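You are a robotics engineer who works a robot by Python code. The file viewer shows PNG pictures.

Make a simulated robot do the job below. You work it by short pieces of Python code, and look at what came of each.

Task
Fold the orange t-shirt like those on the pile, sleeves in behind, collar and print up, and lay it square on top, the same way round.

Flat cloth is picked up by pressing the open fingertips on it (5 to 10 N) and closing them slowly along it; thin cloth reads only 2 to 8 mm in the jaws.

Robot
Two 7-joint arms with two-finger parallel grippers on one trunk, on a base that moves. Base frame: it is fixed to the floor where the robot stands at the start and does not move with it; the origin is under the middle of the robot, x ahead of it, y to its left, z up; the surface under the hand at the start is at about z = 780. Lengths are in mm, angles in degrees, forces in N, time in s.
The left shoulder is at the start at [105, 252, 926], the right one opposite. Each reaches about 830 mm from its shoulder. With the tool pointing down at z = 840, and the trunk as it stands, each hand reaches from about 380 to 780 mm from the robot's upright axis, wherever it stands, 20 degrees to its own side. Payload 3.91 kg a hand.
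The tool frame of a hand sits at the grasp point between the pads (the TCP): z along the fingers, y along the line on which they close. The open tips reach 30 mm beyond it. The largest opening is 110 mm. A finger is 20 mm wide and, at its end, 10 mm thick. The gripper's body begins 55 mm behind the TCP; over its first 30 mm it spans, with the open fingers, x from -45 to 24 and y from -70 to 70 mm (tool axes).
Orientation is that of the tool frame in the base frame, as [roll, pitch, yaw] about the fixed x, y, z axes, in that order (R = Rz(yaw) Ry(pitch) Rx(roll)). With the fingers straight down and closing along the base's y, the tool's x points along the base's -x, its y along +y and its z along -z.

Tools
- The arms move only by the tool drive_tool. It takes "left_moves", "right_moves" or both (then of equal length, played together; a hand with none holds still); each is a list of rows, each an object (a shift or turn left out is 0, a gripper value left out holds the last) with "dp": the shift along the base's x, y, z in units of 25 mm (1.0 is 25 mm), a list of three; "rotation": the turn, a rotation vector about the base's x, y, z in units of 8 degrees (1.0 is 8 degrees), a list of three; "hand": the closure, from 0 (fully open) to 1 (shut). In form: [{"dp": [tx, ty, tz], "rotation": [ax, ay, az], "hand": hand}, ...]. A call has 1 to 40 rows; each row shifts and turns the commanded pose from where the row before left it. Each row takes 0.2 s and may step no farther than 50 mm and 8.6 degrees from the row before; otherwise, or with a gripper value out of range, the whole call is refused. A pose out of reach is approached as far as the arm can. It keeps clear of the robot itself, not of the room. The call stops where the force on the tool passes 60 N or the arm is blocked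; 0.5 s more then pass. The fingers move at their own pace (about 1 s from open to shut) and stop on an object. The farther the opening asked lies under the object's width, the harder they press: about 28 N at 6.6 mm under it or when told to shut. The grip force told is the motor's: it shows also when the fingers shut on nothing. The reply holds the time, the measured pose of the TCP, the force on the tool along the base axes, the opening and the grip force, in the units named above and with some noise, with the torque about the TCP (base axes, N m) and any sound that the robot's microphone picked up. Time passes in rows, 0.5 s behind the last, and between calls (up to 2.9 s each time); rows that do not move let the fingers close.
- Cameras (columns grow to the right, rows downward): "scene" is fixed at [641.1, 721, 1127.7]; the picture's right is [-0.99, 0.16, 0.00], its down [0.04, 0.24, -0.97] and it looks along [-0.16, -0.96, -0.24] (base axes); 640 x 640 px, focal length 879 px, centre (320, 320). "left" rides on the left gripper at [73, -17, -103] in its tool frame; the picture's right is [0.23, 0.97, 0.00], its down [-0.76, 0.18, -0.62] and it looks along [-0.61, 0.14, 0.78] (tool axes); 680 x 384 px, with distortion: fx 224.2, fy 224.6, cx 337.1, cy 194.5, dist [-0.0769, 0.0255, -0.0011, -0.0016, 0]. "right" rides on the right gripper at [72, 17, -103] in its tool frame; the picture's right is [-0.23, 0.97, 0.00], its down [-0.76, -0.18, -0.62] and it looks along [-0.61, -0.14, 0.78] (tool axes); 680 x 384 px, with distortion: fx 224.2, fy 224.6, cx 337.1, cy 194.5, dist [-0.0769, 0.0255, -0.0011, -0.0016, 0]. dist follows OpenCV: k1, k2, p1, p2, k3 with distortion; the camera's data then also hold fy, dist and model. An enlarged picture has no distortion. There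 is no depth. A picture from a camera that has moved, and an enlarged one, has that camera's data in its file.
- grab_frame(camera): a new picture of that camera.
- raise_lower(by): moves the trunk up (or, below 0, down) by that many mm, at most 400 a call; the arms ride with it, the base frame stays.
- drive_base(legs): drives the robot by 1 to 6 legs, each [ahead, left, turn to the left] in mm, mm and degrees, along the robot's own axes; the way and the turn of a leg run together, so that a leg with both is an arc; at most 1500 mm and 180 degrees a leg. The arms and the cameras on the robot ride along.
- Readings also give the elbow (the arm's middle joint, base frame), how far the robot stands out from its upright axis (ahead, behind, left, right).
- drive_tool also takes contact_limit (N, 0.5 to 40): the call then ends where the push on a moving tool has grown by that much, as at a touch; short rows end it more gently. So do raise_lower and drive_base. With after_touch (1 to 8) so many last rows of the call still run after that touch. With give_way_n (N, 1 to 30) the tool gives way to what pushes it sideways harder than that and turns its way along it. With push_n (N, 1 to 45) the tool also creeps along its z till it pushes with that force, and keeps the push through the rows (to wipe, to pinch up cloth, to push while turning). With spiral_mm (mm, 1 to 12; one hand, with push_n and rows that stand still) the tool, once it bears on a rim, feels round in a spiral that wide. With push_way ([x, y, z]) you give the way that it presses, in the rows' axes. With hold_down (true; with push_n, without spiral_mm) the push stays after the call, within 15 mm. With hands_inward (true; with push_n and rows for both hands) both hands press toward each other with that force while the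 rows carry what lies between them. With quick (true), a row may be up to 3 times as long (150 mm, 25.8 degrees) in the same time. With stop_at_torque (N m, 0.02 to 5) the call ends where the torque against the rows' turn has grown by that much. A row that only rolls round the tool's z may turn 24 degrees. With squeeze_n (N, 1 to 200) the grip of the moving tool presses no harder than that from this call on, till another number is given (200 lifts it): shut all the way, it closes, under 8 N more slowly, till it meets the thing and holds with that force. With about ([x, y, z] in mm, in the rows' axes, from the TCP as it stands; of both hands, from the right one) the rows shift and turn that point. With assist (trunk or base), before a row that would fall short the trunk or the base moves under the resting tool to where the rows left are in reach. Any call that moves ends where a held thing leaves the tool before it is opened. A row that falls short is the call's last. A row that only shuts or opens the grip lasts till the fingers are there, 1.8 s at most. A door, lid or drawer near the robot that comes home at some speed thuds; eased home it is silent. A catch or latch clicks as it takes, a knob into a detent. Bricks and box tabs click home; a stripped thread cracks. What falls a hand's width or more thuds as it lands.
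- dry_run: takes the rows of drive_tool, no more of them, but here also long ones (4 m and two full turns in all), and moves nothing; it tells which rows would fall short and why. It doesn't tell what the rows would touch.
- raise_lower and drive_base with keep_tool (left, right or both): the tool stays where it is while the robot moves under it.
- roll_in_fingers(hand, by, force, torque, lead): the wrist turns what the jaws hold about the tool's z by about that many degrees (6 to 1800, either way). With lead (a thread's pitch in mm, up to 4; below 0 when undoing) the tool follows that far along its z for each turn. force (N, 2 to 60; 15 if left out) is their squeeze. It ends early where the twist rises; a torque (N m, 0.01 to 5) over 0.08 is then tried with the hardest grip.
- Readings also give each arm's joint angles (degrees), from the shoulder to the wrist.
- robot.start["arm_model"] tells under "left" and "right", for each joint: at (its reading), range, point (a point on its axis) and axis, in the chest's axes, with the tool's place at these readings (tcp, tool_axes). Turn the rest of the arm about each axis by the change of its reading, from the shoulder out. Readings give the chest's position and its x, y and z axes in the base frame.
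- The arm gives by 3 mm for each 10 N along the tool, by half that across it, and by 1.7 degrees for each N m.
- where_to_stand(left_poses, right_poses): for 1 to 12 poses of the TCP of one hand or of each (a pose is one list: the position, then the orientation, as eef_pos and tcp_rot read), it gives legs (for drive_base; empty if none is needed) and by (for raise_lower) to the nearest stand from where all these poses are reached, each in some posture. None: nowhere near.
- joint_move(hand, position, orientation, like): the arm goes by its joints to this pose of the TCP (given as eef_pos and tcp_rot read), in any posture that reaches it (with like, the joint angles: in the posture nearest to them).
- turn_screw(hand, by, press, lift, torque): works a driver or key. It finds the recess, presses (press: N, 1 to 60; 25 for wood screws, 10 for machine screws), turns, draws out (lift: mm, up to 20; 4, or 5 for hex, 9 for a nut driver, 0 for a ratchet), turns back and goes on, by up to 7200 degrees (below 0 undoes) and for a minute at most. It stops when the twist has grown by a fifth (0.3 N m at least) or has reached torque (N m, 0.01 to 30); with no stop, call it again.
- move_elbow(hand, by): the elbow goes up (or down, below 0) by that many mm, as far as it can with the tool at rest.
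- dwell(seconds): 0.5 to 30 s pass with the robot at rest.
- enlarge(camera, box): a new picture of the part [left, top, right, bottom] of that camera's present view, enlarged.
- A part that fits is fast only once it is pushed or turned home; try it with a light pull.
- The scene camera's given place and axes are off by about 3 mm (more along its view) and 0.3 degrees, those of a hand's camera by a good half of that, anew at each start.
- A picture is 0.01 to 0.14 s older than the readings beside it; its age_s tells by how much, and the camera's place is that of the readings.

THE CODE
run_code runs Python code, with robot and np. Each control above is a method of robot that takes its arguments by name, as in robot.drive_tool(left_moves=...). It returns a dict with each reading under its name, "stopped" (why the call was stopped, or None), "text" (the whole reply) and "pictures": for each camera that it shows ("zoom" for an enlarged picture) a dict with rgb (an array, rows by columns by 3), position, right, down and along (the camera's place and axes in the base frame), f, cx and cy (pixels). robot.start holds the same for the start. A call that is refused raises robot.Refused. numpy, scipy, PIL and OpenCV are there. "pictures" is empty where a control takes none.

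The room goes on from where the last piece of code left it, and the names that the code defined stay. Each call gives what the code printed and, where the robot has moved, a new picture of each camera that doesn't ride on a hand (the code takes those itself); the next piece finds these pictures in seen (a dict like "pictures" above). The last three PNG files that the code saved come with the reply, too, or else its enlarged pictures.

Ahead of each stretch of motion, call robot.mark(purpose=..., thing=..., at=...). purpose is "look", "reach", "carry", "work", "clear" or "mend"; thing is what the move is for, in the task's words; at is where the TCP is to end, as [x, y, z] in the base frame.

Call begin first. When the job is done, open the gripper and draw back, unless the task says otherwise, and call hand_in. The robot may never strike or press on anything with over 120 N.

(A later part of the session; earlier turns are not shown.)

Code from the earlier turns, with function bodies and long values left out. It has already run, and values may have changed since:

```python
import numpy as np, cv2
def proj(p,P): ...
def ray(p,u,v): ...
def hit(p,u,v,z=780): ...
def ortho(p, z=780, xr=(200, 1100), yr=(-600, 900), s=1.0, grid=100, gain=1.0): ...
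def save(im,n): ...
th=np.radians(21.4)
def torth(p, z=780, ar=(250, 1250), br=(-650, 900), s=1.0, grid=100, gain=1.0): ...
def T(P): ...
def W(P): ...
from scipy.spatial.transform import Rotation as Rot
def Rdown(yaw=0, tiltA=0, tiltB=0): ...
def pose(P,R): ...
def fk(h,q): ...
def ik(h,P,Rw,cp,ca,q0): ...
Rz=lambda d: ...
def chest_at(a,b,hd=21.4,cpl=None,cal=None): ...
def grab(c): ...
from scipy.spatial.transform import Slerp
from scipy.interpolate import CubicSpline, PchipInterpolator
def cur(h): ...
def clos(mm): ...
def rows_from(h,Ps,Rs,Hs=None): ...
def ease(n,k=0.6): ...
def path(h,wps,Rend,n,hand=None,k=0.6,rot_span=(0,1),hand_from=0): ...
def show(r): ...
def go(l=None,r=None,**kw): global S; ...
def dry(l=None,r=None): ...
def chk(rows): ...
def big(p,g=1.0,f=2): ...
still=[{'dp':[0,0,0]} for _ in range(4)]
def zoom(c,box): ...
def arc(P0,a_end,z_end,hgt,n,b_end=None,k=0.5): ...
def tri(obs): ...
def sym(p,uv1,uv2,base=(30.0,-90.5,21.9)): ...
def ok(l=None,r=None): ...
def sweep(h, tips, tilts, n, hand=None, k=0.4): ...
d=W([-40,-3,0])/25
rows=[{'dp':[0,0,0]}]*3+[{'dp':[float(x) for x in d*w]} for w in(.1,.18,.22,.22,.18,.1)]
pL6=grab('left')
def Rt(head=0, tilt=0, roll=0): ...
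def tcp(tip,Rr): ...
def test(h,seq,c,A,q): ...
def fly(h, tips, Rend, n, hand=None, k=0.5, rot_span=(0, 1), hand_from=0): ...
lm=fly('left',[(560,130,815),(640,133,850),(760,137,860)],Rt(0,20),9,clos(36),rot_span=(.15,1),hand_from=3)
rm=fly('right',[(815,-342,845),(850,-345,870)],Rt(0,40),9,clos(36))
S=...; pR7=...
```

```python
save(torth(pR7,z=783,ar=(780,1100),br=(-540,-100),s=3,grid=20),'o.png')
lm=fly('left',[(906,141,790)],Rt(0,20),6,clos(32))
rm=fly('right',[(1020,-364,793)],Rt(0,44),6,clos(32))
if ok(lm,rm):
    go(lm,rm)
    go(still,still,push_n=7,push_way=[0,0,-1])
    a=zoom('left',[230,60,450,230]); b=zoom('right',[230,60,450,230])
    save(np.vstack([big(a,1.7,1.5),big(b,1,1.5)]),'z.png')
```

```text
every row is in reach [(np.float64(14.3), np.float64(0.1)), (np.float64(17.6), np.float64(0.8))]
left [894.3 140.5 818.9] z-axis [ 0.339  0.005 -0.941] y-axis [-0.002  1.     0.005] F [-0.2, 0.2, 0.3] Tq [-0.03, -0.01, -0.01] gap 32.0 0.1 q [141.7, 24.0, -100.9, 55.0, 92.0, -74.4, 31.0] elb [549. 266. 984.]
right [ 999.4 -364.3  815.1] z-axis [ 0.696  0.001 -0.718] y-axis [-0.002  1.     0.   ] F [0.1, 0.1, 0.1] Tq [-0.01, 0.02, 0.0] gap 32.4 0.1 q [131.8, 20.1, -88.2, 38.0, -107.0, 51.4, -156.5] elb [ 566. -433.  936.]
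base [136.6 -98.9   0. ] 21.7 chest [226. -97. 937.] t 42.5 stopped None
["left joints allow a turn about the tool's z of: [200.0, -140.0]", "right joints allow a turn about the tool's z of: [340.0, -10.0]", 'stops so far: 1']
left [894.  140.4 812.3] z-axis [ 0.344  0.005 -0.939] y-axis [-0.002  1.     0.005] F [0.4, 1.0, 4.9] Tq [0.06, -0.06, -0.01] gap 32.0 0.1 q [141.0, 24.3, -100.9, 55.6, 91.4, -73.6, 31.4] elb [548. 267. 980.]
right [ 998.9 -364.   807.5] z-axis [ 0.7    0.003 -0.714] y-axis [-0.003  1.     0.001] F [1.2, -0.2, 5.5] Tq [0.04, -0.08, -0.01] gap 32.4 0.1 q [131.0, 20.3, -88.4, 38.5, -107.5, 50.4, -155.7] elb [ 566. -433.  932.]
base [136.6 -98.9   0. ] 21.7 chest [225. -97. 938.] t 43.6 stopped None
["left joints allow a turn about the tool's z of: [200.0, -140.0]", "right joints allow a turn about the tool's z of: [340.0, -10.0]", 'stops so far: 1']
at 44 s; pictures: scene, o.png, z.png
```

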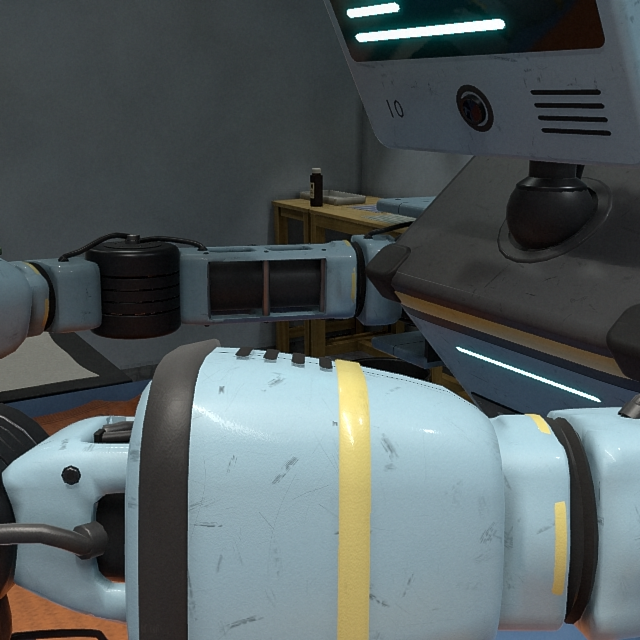

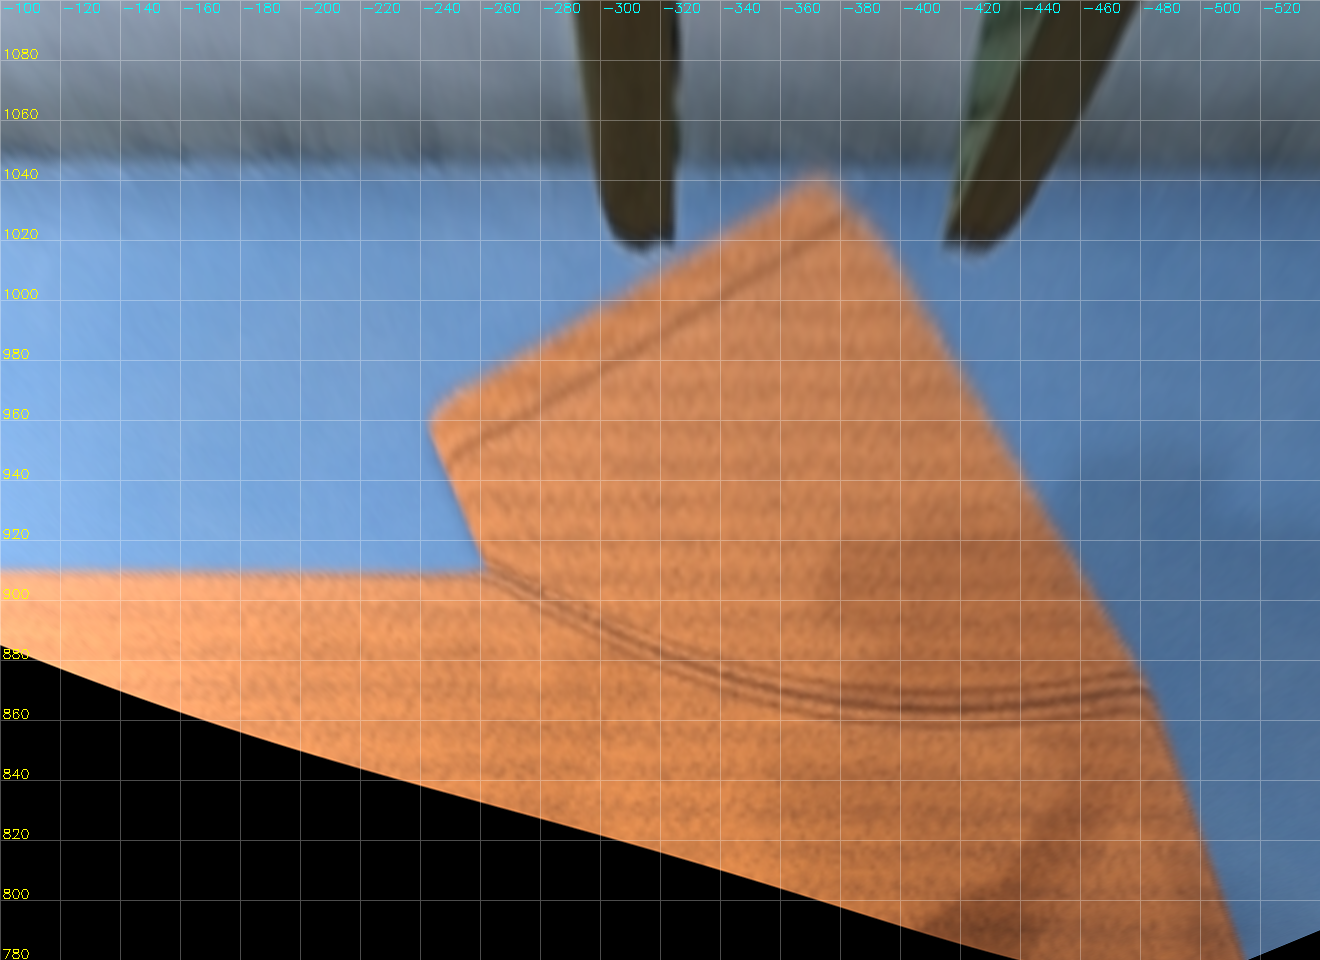

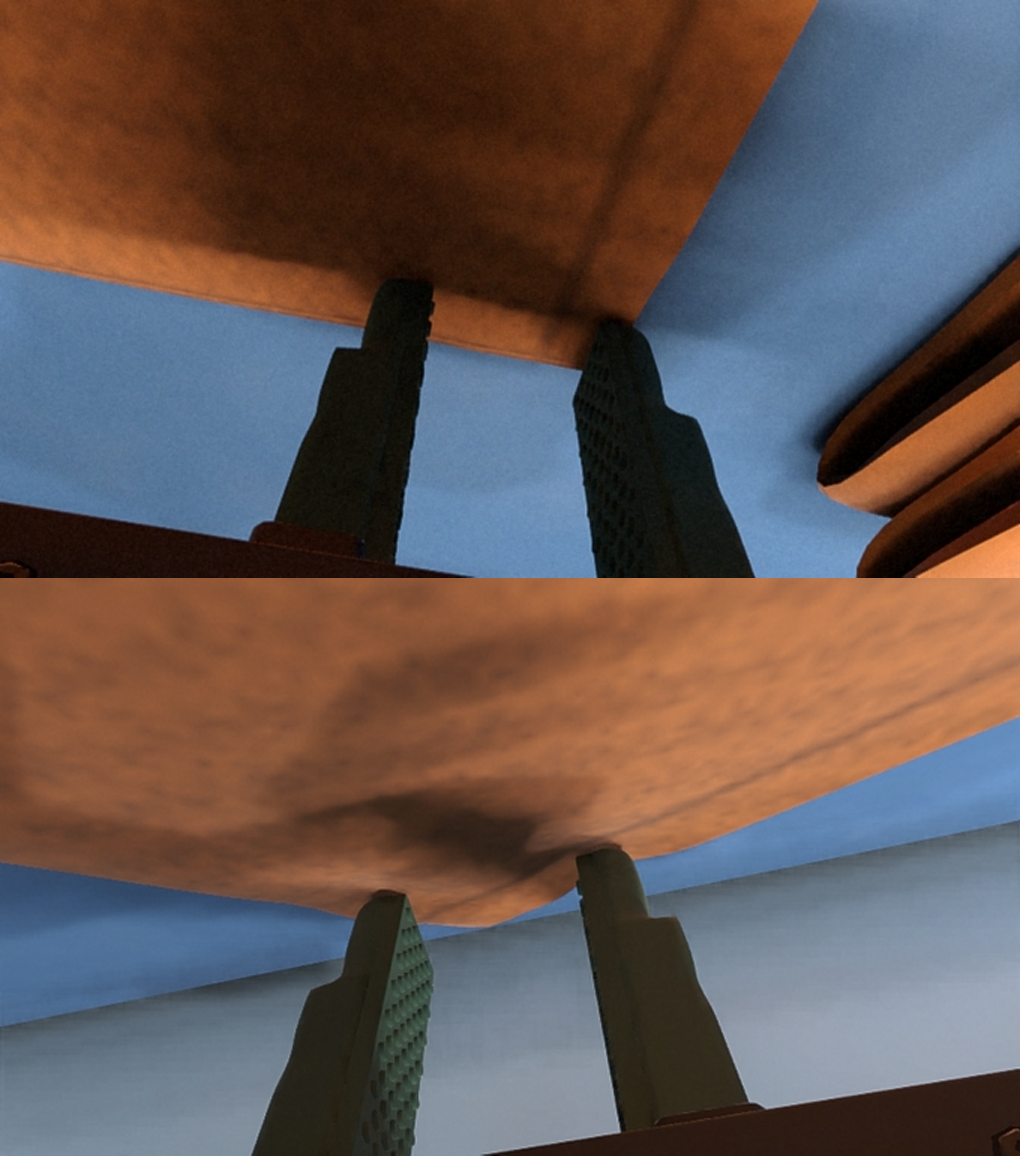

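```python
def pinch_rows(g0,shift,step=4,gend=8):
    gs=list(np.arange(g0-step,gend-0.1,-step))+[0]
    n=len(gs); d=W(np.array(shift,float))/25/n
    rows=[{'dp':[float(x) for x in d],'hand':clos(g)} for g in gs]
    return rows+[{'dp':[0,0,0],'hand':1.0}]*2
robot.mark(purpose='work',thing='orange t-shirt, pinch the far side',at=[float(x) for x in S['right_eef_pos']])
go(pinch_rows(32,[0,-13,0]),pinch_rows(32,[0,-2,0]),push_n=7,push_way=[0,0,-1])
a=zoom('left',[230,60,450,230]); b=zoom('right',[230,60,450,230])
save(np.vstack([big(a,1.7,1.5),big(b,1,1.5)]),'z.png')
```

```text
left [894.2 128.4 812.2] z-axis [ 0.345  0.008 -0.938] y-axis [-0.006  1.     0.007] F [-1.3, 1.5, 7.5] Tq [0.08, -0.02, 0.02] gap 2.9 27.4 q [140.9, 22.9, -100.6, 55.3, 90.8, -73.8, 32.8] elb [552. 260. 980.]
right [ 998.5 -364.7  807.8] z-axis [ 0.697  0.004 -0.717] y-axis [-0.005  1.     0.001] F [-0.4, 1.1, 7.0] Tq [0.04, -0.05, 0.02] gap 2.9 24.6 q [131.0, 20.3, -88.3, 38.2, -107.2, 50.5, -156.4] elb [ 566. -433.  932.]
base [136.6 -98.9   0. ] 21.7 chest [225. -97. 937.] t 46.5 stopped None
["left joints allow a turn about the tool's z of: [200.0, -140.0]", "right joints allow a turn about the tool's z of: [340.0, -10.0]", 'stops so far: 1']
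at 47 s; pictures: scene, z.png
```

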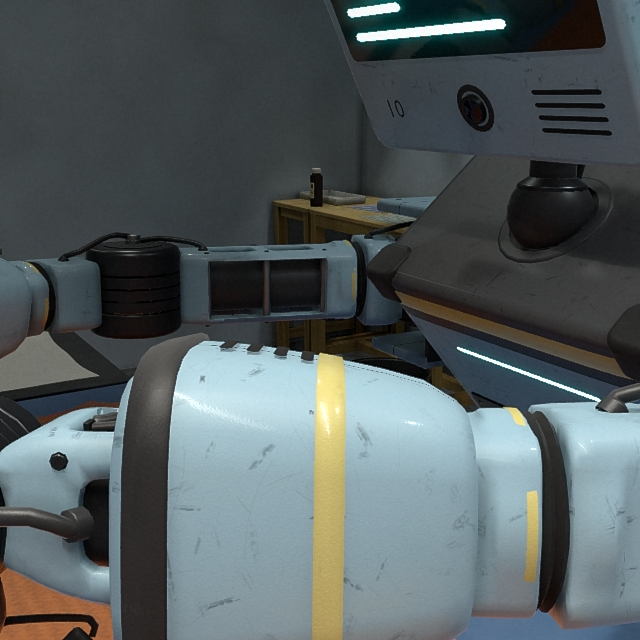

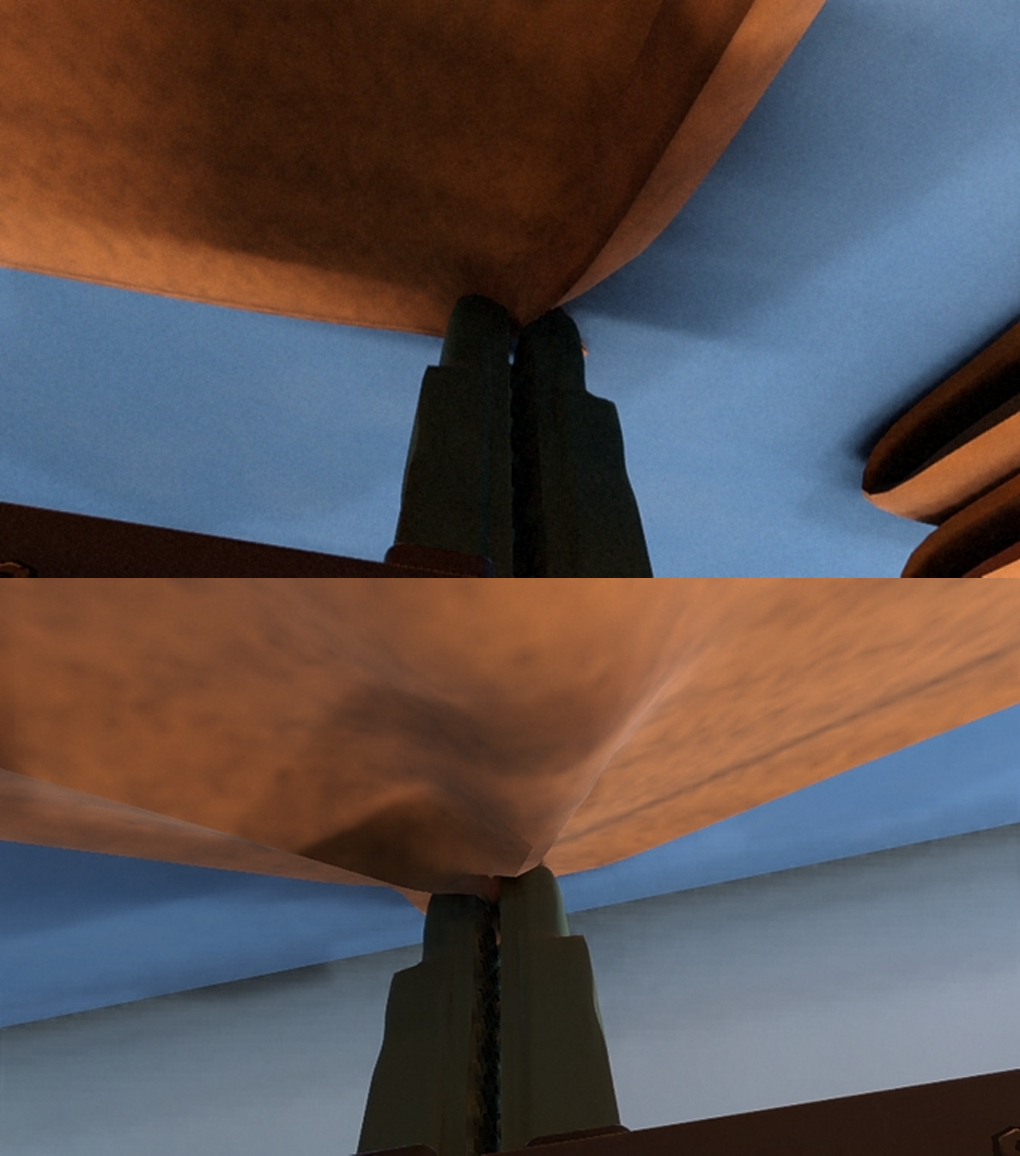

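```python
def tip(h):
    P,Rr=cur(h); return P+30*T(Rr.as_matrix()[:,2])
N=22
PL,s=arc(tip('left'),742,806,62,N); PR,_=arc(tip('right'),632,815,150,N)
RL=[Rt(0,20+15*x) for x in s]; RR=[Rt(0,44-14*x) for x in s]
lm=rows_from('left',[tcp(p,r) for p,r in zip(PL,RL)],RL); rm=rows_from('right',[tcp(p,r) for p,r in zip(PR,RR)],RR)
if ok(lm,rm):
    robot.mark(purpose='work',thing='orange t-shirt, fold the far side and sleeve in',at=[float(x) for x in W(tcp(PR[-1],RR[-1]))])
    go(lm[:12],rm[:12])
    pL9=grab('left'); pR9=grab('right')
    save(big(pL9,1.6),'l.png'); save(big(pR9),'r.png')
```

```text
every row is in reach [(np.float64(13.3), np.float64(0.9)), (np.float64(30.2), np.float64(0.8))]
left [796.4 127.5 878.6] z-axis [ 0.473 -0.006 -0.881] y-axis [ 0.007  1.    -0.003] F [-0.2, 0.1, -0.4] Tq [-0.02, -0.05, 0.0] gap 2.5 26.6 q [151.2, 40.3, -99.7, 93.2, 84.1, -75.8, 53.3] elb [ 494.  350. 1020.]
right [ 778.3 -366.3  969.1] z-axis [ 0.591 -0.006 -0.807] y-axis [ 0.002  1.    -0.006] F [0.5, 0.3, -0.4] Tq [0.01, 0.04, 0.03] gap 2.9 24.5 q [150.6, 48.7, -84.1, 97.5, -101.2, 86.1, -131.0] elb [ 470. -577. 1014.]
base [136.6 -98.9   0. ] 21.7 chest [226. -97. 938.] t 49.5 stopped None
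["left joints allow a turn about the tool's z of: [220.0, -120.0]", "right joints allow a turn about the tool's z of: [310.0, -40.0]", 'stops so far: 1']
at 50 s; pictures: scene, l.png, r.png
```

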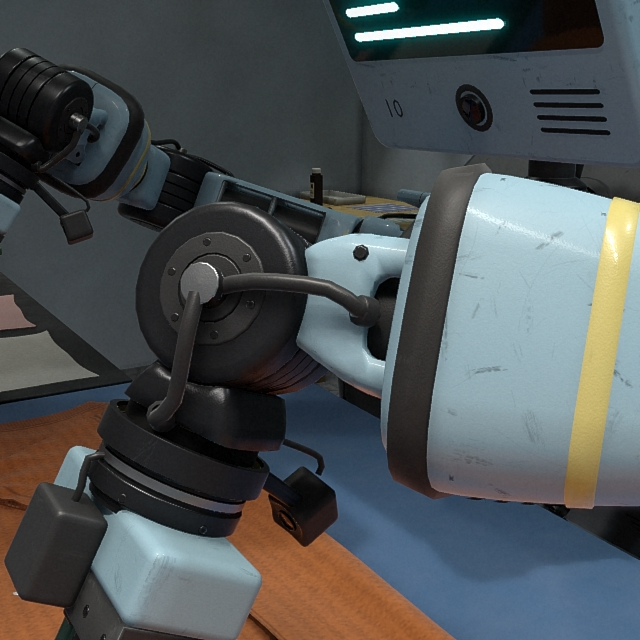

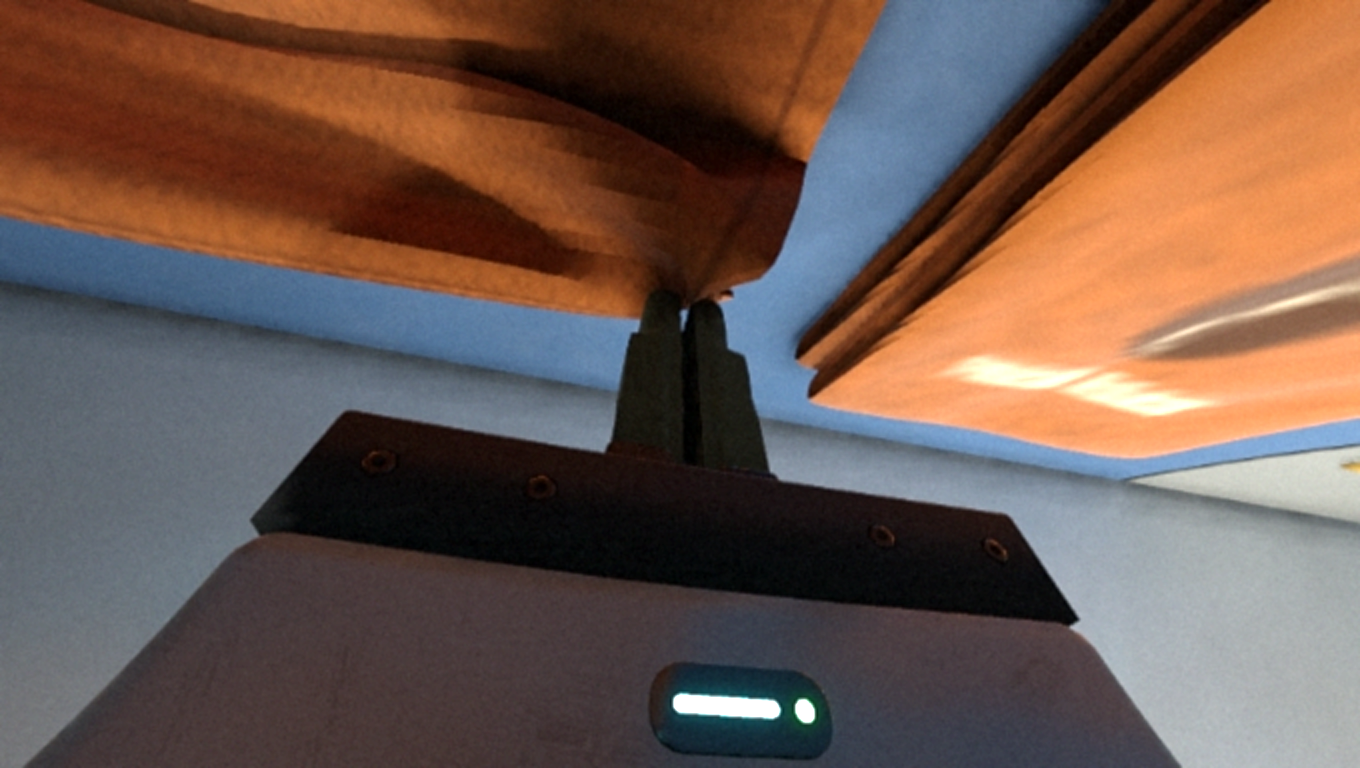

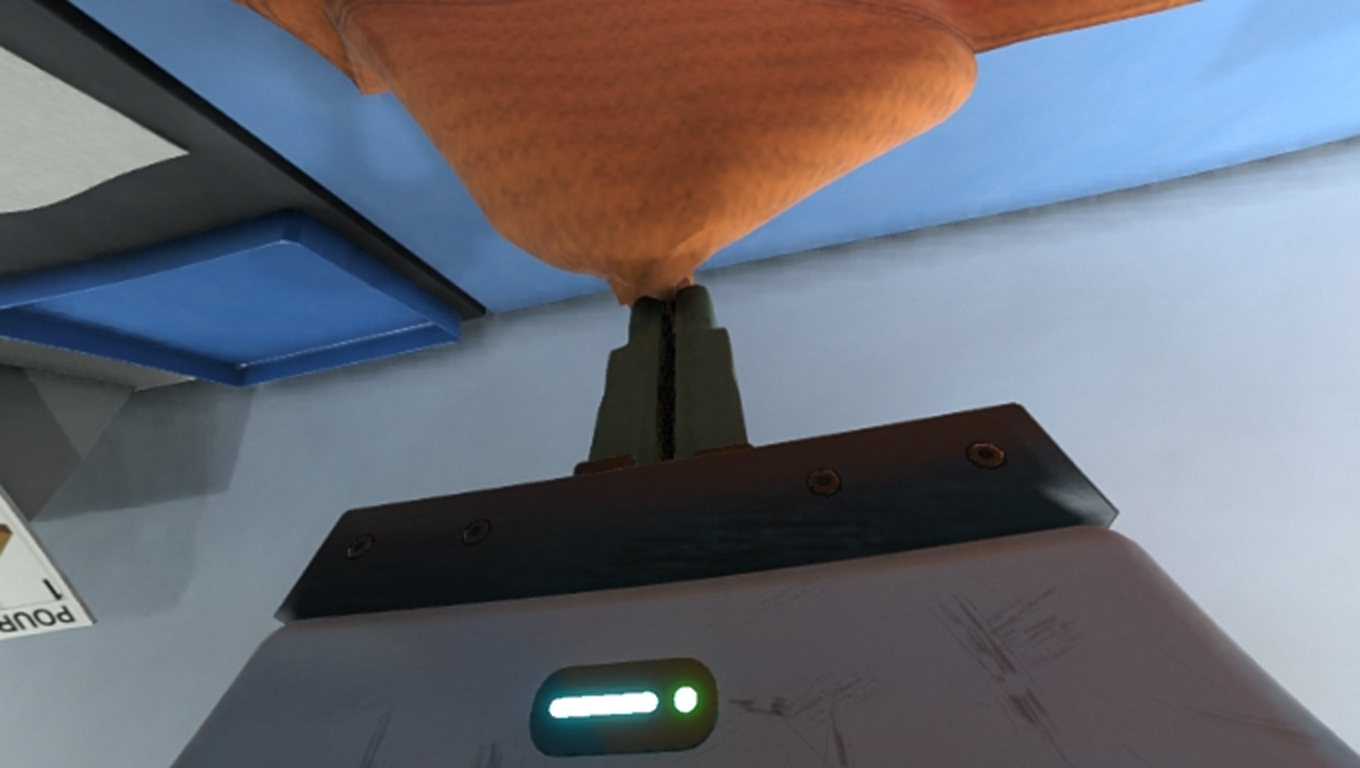

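```python
go(lm[12:],rm[12:])
pL9=grab('left'); pR9=grab('right')
save(np.vstack([big(pL9,1.6,1.6)[:400],big(pR9,1,1.6)[:400]]),'l.png')
save(np.hstack([torth(pL9,z=790,ar=(620,940),br=(-120,240),s=2,grid=20,gain=1.6),torth(pR9,z=790,ar=(620,940),br=(-560,-160),s=2,grid=20)]),'o.png')
```

```text
left [725.  128.4 826.5] z-axis [ 0.565 -0.005 -0.825] y-axis [ 0.003  1.    -0.004] F [0.0, 0.1, 0.0] Tq [-0.05, -0.04, -0.03] gap 2.5 26.2 q [149.8, 50.4, -103.6, 117.5, 69.8, -72.3, 70.9] elb [461. 394. 999.]
right [ 617.1 -365.6  836.7] z-axis [ 0.497 -0.001 -0.868] y-axis [0.004 1.    0.002] F [0.4, 0.7, 0.5] Tq [-0.02, 0.05, 0.0] gap 2.9 25.1 q [143.9, 67.6, -88.7, 137.2, -103.9, 85.7, -109.2] elb [ 395. -644.  963.]
base [136.6 -98.9   0. ] 21.7 chest [226. -97. 938.] t 53.2 stopped None
["left joints allow a turn about the tool's z of: [240.0, -100.0]", "right joints allow a turn about the tool's z of: [280.0, -60.0]", 'stops so far: 1']
at 53 s; pictures: scene, l.png, o.png
```

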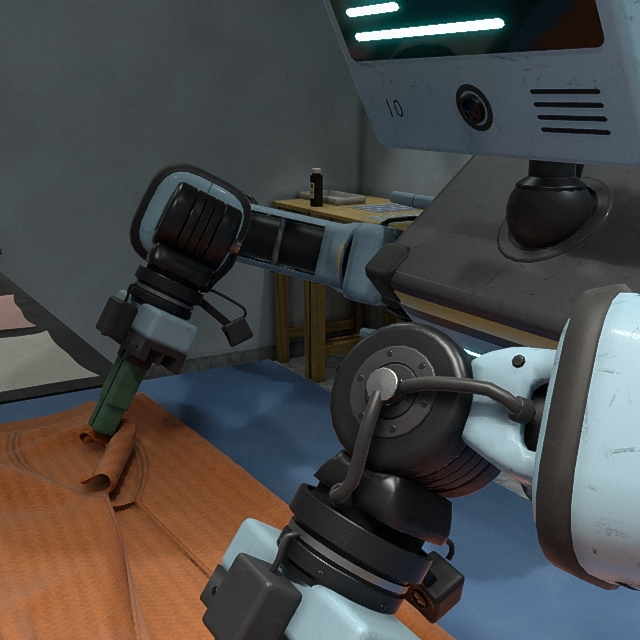

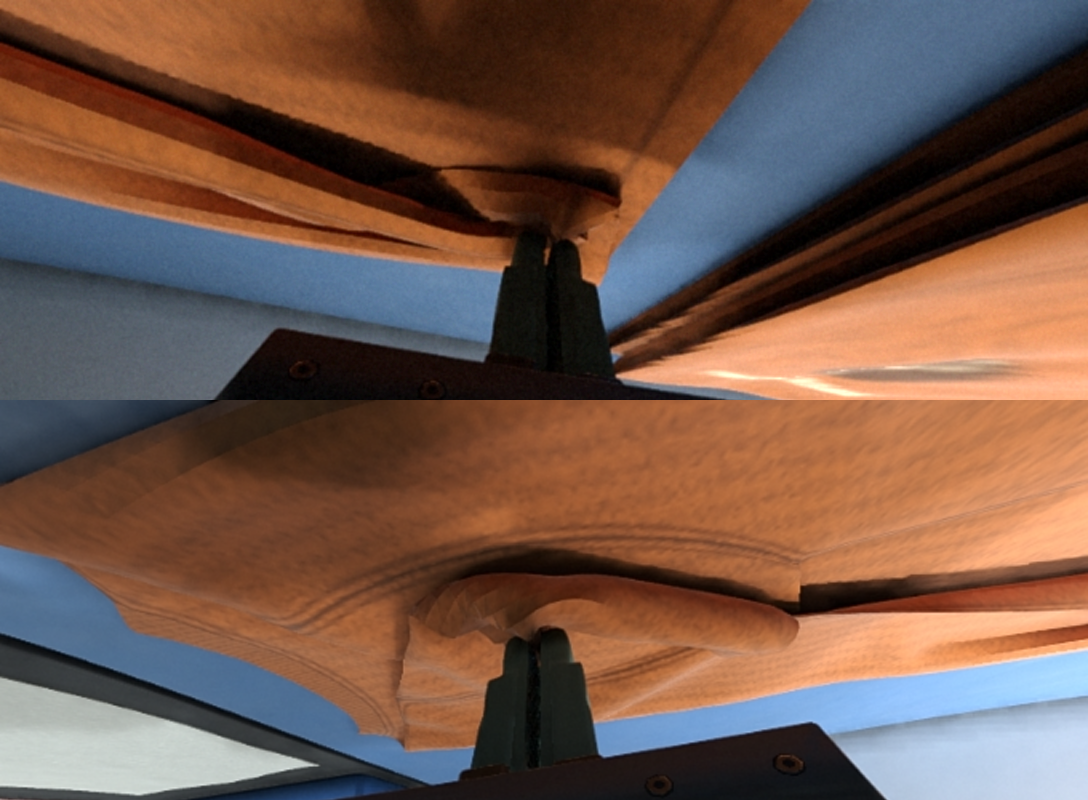

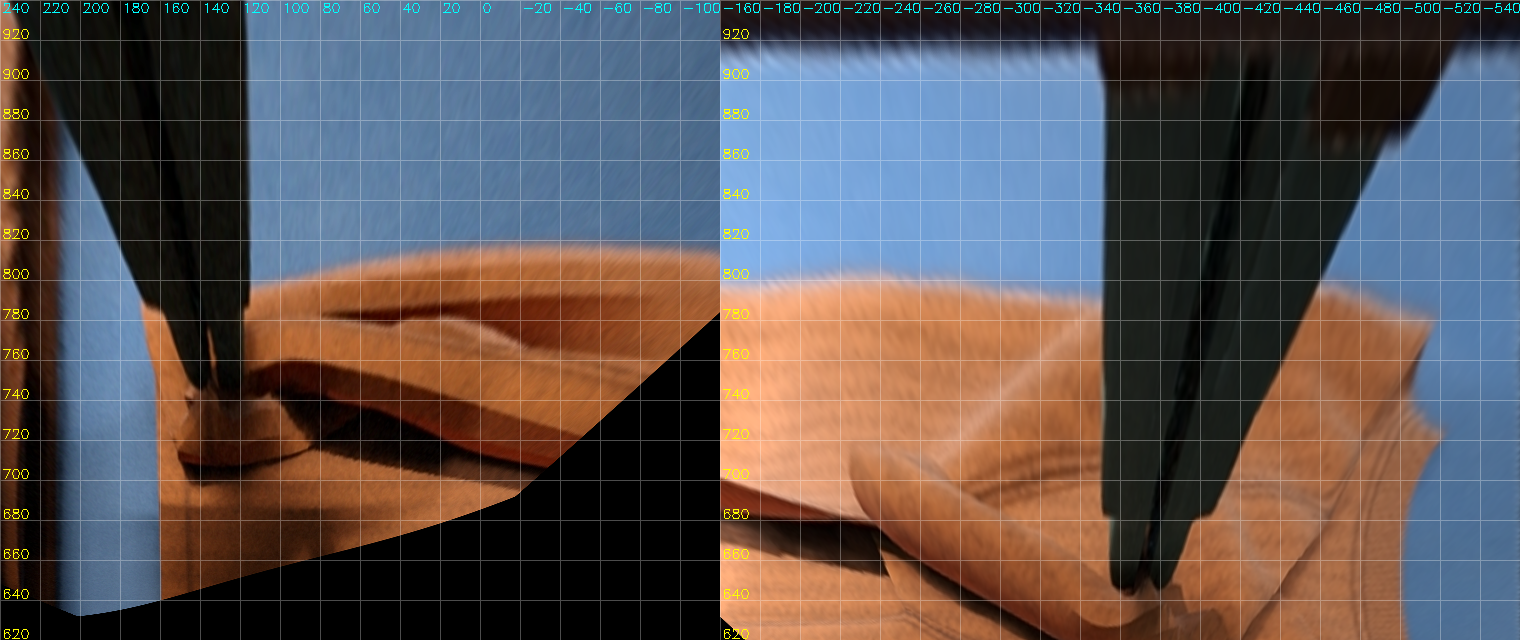

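```python
lm=fly('left',[(770,128,835),(826,128,868)],Rt(0,48),10)
rm=fly('right',[(715,-364,905),(822,-364,982)],Rt(0,55),10)
if ok(lm,rm):
    robot.mark(purpose='mend',thing='orange t-shirt, set the far fold line',at=[float(x) for x in W([670,-364,840])])
    go(lm,rm)
    pL9=grab('left'); pR9=grab('right')
    save(np.vstack([big(pL9,1.6,1.6)[:400],big(pR9,1,1.6)[:400]]),'l.png')
```

```text
every row is in reach [(np.float64(12.7), np.float64(1.7)), (np.float64(30.7), np.float64(3.2))]
left [803.7 128.  887.2] z-axis [ 0.748  0.    -0.664] y-axis [0.003 1.    0.003] F [-0.4, 0.2, -0.2] Tq [-0.02, -0.04, -0.03] gap 2.5 26.5 q [150.5, 45.7, -101.4, 106.2, 60.7, -66.7, 68.0] elb [ 477.  375. 1008.]
right [ 797.8 -365.   998.8] z-axis [ 0.819 -0.006 -0.574] y-axis [ 0.004  1.    -0.005] F [0.1, 0.2, -0.3] Tq [0.01, 0.02, 0.03] gap 2.9 24.8 q [150.1, 51.9, -84.2, 104.6, -116.9, 75.3, -124.6] elb [ 459. -590. 1007.]
base [136.6 -98.9   0. ] 21.7 chest [226. -97. 937.] t 55.9 stopped None
["left joints allow a turn about the tool's z of: [240.0, -110.0]", "right joints allow a turn about the tool's z of: [340.0, -50.0]", 'stops so far: 1']
at 57 s; pictures: scene, l.png
```

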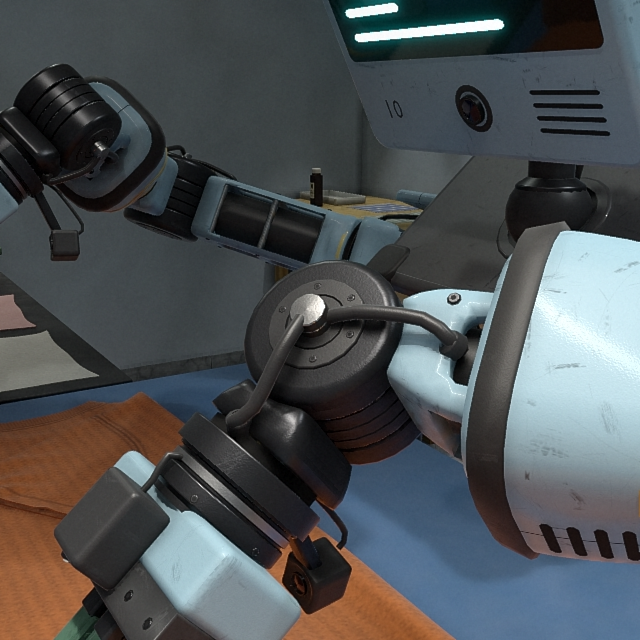

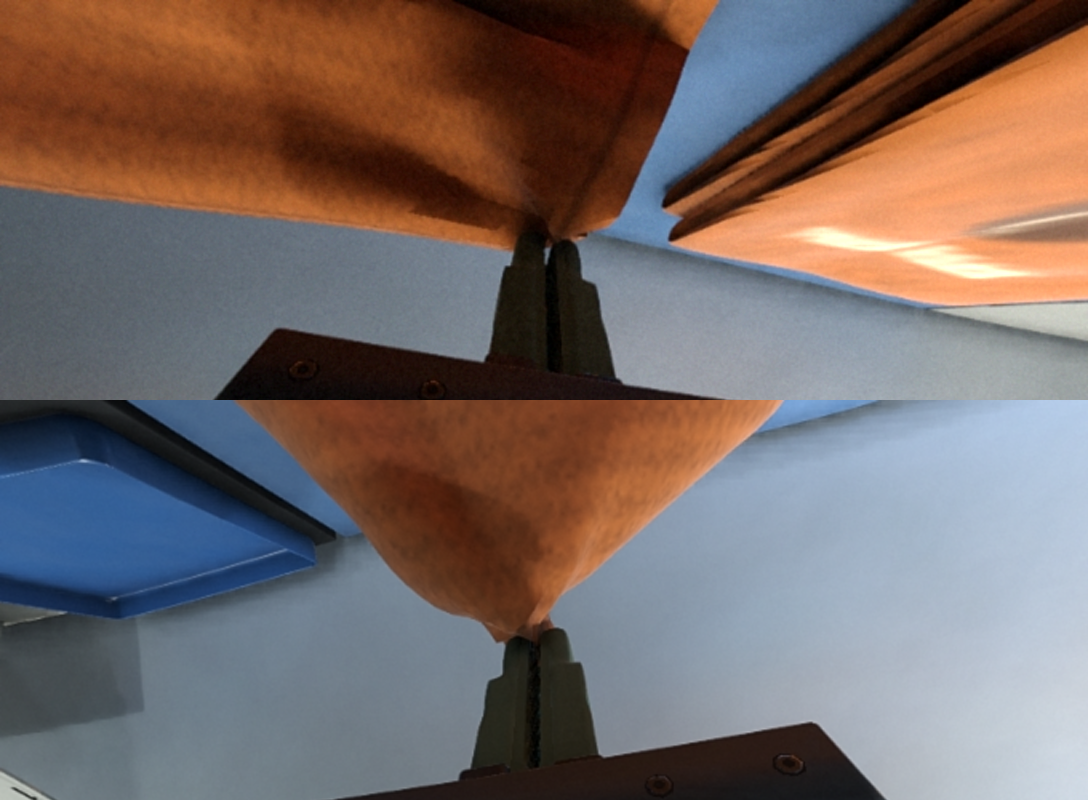

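```python
def hitb(p,u,v,b):
    o,d=ray(p,u,v); o=T(o); d=T(d); return o+d*(b-o[1])/d[1]
def sideview(p,b,ar=(680,900),zr=(770,900),s=4,gain=1.6):
    As=np.arange(ar[0],ar[1],1/s); Zs=np.arange(zr[1],zr[0],-1/s)
    Z,A=np.meshgrid(Zs,As,indexing='ij')
    X=A*np.cos(th)-b*np.sin(th); Y=A*np.sin(th)+b*np.cos(th)
    u,v=proj(p,np.stack([X,Y,Z],-1))
    im=np.clip(cv2.remap(p['rgb'],u.astype(np.float32),v.astype(np.float32),cv2.INTER_CUBIC)*gain,0,255).astype(np.uint8)
    ov=im.copy()
    for a in range(ar[0],ar[1],20): cv2.line(ov,(int((a-ar[0])*s),0),(int((a-ar[0])*s),im.shape[0]),(255,255,255),1); cv2.putText(im,str(a),(int((a-ar[0])*s)+2,12),0,.45,(0,255,255),1)
    for z in range(780,zr[1],20): cv2.line(ov,(0,int((zr[1]-z)*s)),(im.shape[1],int((zr[1]-z)*s)),(255,255,255),1); cv2.putText(im,str(z),(2,int((zr[1]-z)*s)-2),0,.45,(255,255,0),1)
    return cv2.addWeighted(ov,.3,im,.7,0)
for uv in[(718,0),(690,48),(668,110),(645,170),(618,218)]: print(hitb(pL9,uv[0]/1.6,uv[1]/1.6,164).round())
save(sideview(pL9,164),'o.png')
```

```text
[771. 164. 788.]
[786. 164. 793.]
[798. 164. 809.]
[814. 164. 827.]
[840. 164. 839.]
at 57 s; pictures: o.png
```

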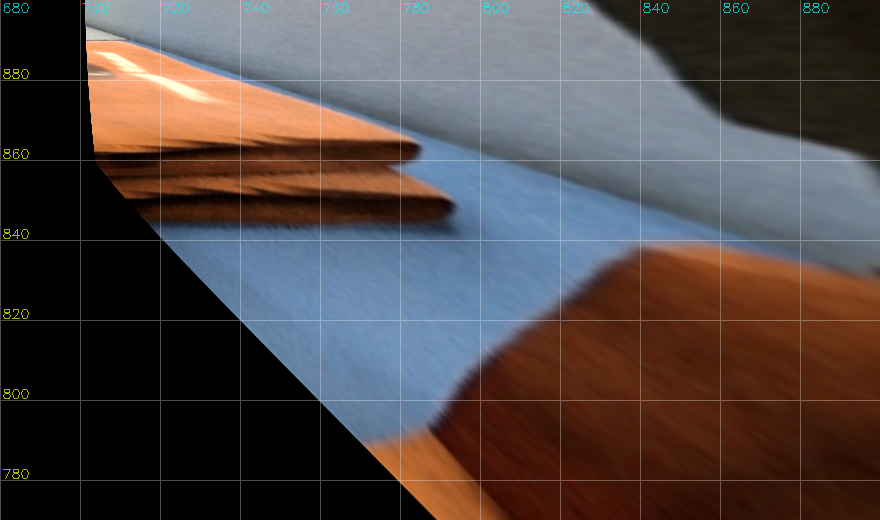

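```python
def curve(h,tips,tilts,n,k=.4,head=0):
    t0=tip(h); pts=np.array([t0]+[np.array(w,float) for w in tips])
    d=np.r_[0,np.cumsum(np.linalg.norm(np.diff(pts,axis=0),axis=1)+1e-6)]; d/=d[-1]
    s=ease(n,k); Ps=PchipInterpolator(d,pts)(s); tl=PchipInterpolator(d,tilts)(s)
    Rs=[Rt(head,t) for t in tl]
    return rows_from(h,[tcp(p,r) for p,r in zip(Ps,Rs)],Rs)
lm=curve('left',[(872,128,838)],[48,48],5); rm=curve('right',[(905,-364,945)],[55,55],5)
if ok(lm,rm):
    go(lm,rm)
    pa=grab('left')
    lm=curve('left',[(838,128,853),(808,128,853),(790,128,844)],[48,52,57,60],16)
    rm=curve('right',[(830,-364,955),(765,-364,915),(715,-364,860),(688,-364,817)],[55,58,55,48,44],16)
    if ok(lm,rm):
        go(lm,rm)
        pL9=grab('left'); pR9=grab('right')
        save(np.vstack([big(pa,1.6,1.6)[:300],big(pL9,1.6,1.6)[:350],big(pR9,1,1.6)[:400]]),'l.png')
        save(np.hstack([torth(pL9,z=783,ar=(680,940),br=(-120,240),s=2,grid=20,gain=1.6),torth(pR9,z=783,ar=(680,940),br=(-560,-160),s=2,grid=20)]),'o.png')
```

```text
every row is in reach [(np.float64(13.3), np.float64(0.5)), (np.float64(22.0), np.float64(0.4))]
left [849.9 127.5 858.3] z-axis [ 0.744 -0.005 -0.668] y-axis [ 0.004  1.    -0.003] F [-0.9, 0.2, -0.5] Tq [-0.01, -0.12, -0.04] gap 2.5 26.1 q [146.4, 41.1, -103.1, 95.8, 59.6, -60.4, 65.3] elb [498. 354. 996.]
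right [ 880.8 -363.8  961.7] z-axis [ 0.82   0.006 -0.572] y-axis [-0.006  1.     0.002] F [0.3, 0.3, 0.2] Tq [-0.03, 0.07, 0.02] gap 2.9 24.8 q [144.7, 44.0, -87.2, 87.6, -119.7, 64.6, -130.1] elb [ 495. -556.  993.]
base [136.6 -98.9   0. ] 21.7 chest [225. -97. 938.] t 58.3 stopped None
["left joints allow a turn about the tool's z of: [250.0, -180.0]", "right joints allow a turn about the tool's z of: [340.0, -40.0]", 'stops so far: 1']
every row is in reach [(np.float64(7.2), np.float64(1.2)), (np.float64(22.3), np.float64(2.1))]
left [763.3 128.4 859.1] z-axis [ 0.865  0.003 -0.502] y-axis [-0.004  1.    -0.001] F [-0.6, -0.2, -0.4] Tq [0.01, -0.08, -0.04] gap 2.5 26.0 q [146.3, 52.0, -103.8, 122.3, 38.3, -68.3, 84.2] elb [458. 402. 982.]
right [ 666.5 -364.1  839.2] z-axis [ 0.693 -0.001 -0.721] y-axis [0.002 1.    0.   ] F [0.1, 0.6, 0.3] Tq [-0.03, 0.03, 0.0] gap 2.9 24.4 q [141.2, 66.7, -91.4, 136.0, -122.0, 78.6, -106.8] elb [ 401. -642.  955.]
base [136.6 -98.9   0. ] 21.7 chest [226. -97. 937.] t 62.7 stopped None
["left joints allow a turn about the tool's z of: [270.0, -180.0]", "right joints allow a turn about the tool's z of: [310.0, -70.0]", 'stops so far: 1']
at 63 s; pictures: scene, l.png, o.png
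```

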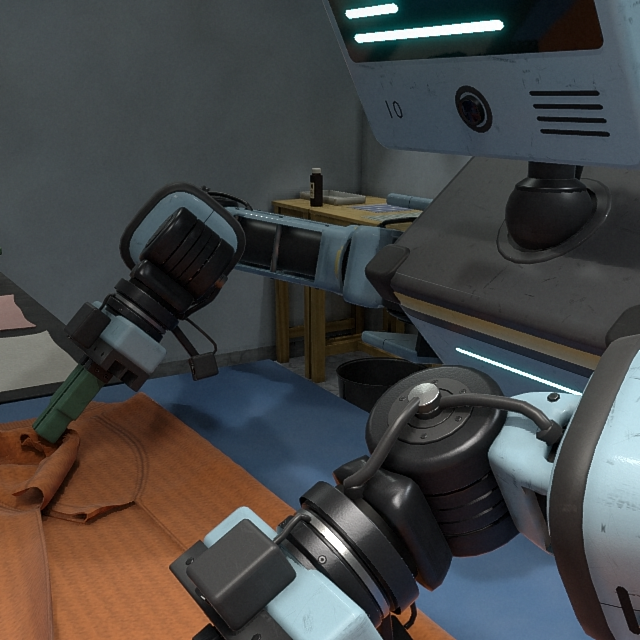

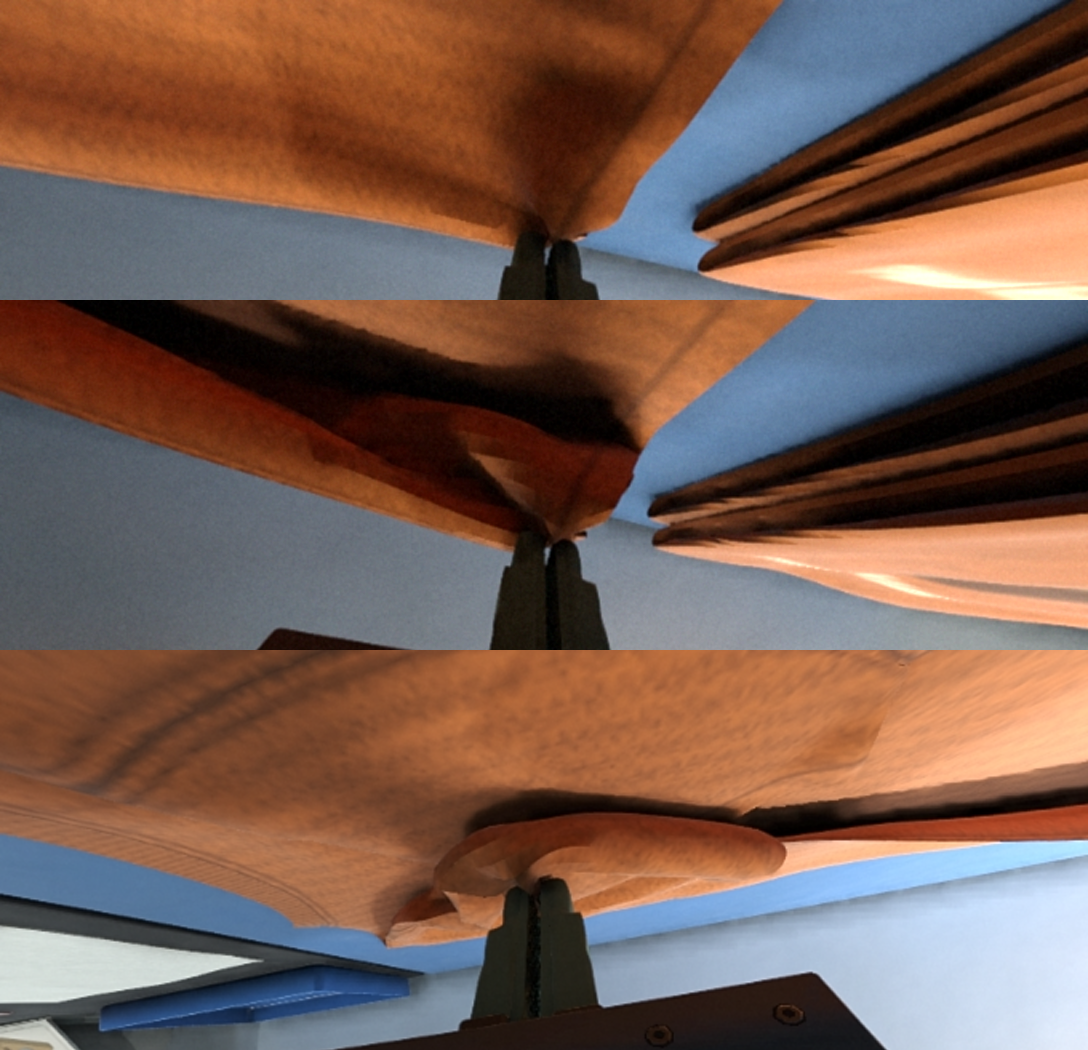

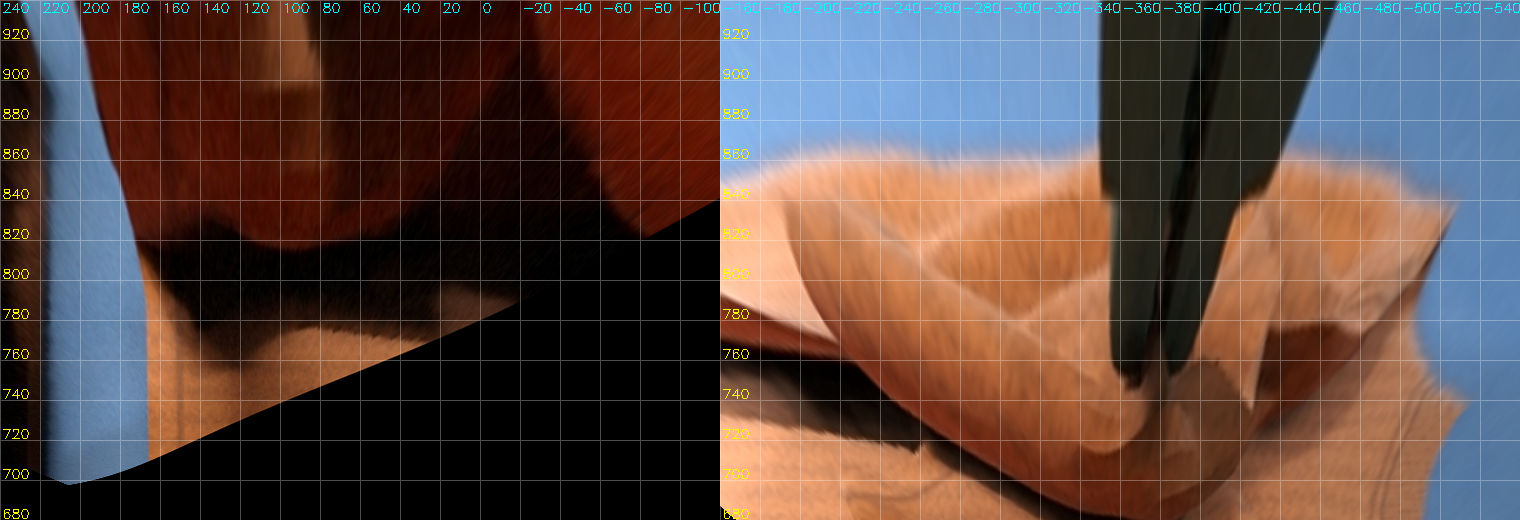

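```python
robot.mark(purpose='clear',thing='orange t-shirt, far side',at=[float(x) for x in W([750,-335,905])])
lm=[{'hand':clos(20)}]+fly('left',[(770,128,846),(752,128,870),(760,128,900)],Rt(0,5),12,clos(26),rot_span=(.15,1))
rm=[{'hand':clos(20)}]+fly('right',[(686,-364,845),(710,-352,872),(750,-338,880)],Rt(0,0),12,clos(56),rot_span=(.15,1),hand_from=4)
if ok(lm,rm):
    go(lm,rm)
    pL10=grab('left'); pR10=grab('right')
    save(np.vstack([big(pL10,1.6,1.6)[:450],big(pR10,1,1.6)[:450]]),'l.png')
    save(np.hstack([torth(pL10,z=788,ar=(620,940),br=(-120,240),s=2,grid=20,gain=1.6),torth(pR10,z=790,ar=(620,940),br=(-560,-160),s=2,grid=20)]),'o.png')
```

```text
every row is in reach [(np.float64(10.9), np.float64(6.9)), (np.float64(15.9), np.float64(5.5))]
left [757.5 127.6 929.5] z-axis [ 0.089 -0.    -0.996] y-axis [ 0.003  1.    -0.   ] F [-0.2, -0.1, 0.1] Tq [0.02, -0.03, 0.0] gap 25.6 0.2 q [151.4, 33.5, -90.3, 77.0, 101.5, -101.5, 44.0] elb [ 513.  316. 1031.]
right [ 749.5 -337.9  909.7] z-axis [ 0.    -0.003 -1.   ] y-axis [-0.003  1.    -0.003] F [-0.1, 0.1, -0.2] Tq [0.0, -0.01, 0.0] gap 55.8 0.1 q [147.7, 36.3, -87.8, 77.8, -78.5, 105.5, -136.5] elb [ 516. -519. 1012.]
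base [136.6 -98.9   0. ] 21.7 chest [226. -97. 936.] t 66.3 stopped None
["left joints allow a turn about the tool's z of: [210.0, -130.0]", "right joints allow a turn about the tool's z of: [310.0, -30.0]", 'stops so far: 1']
at 66 s; pictures: scene, l.png, o.png
```

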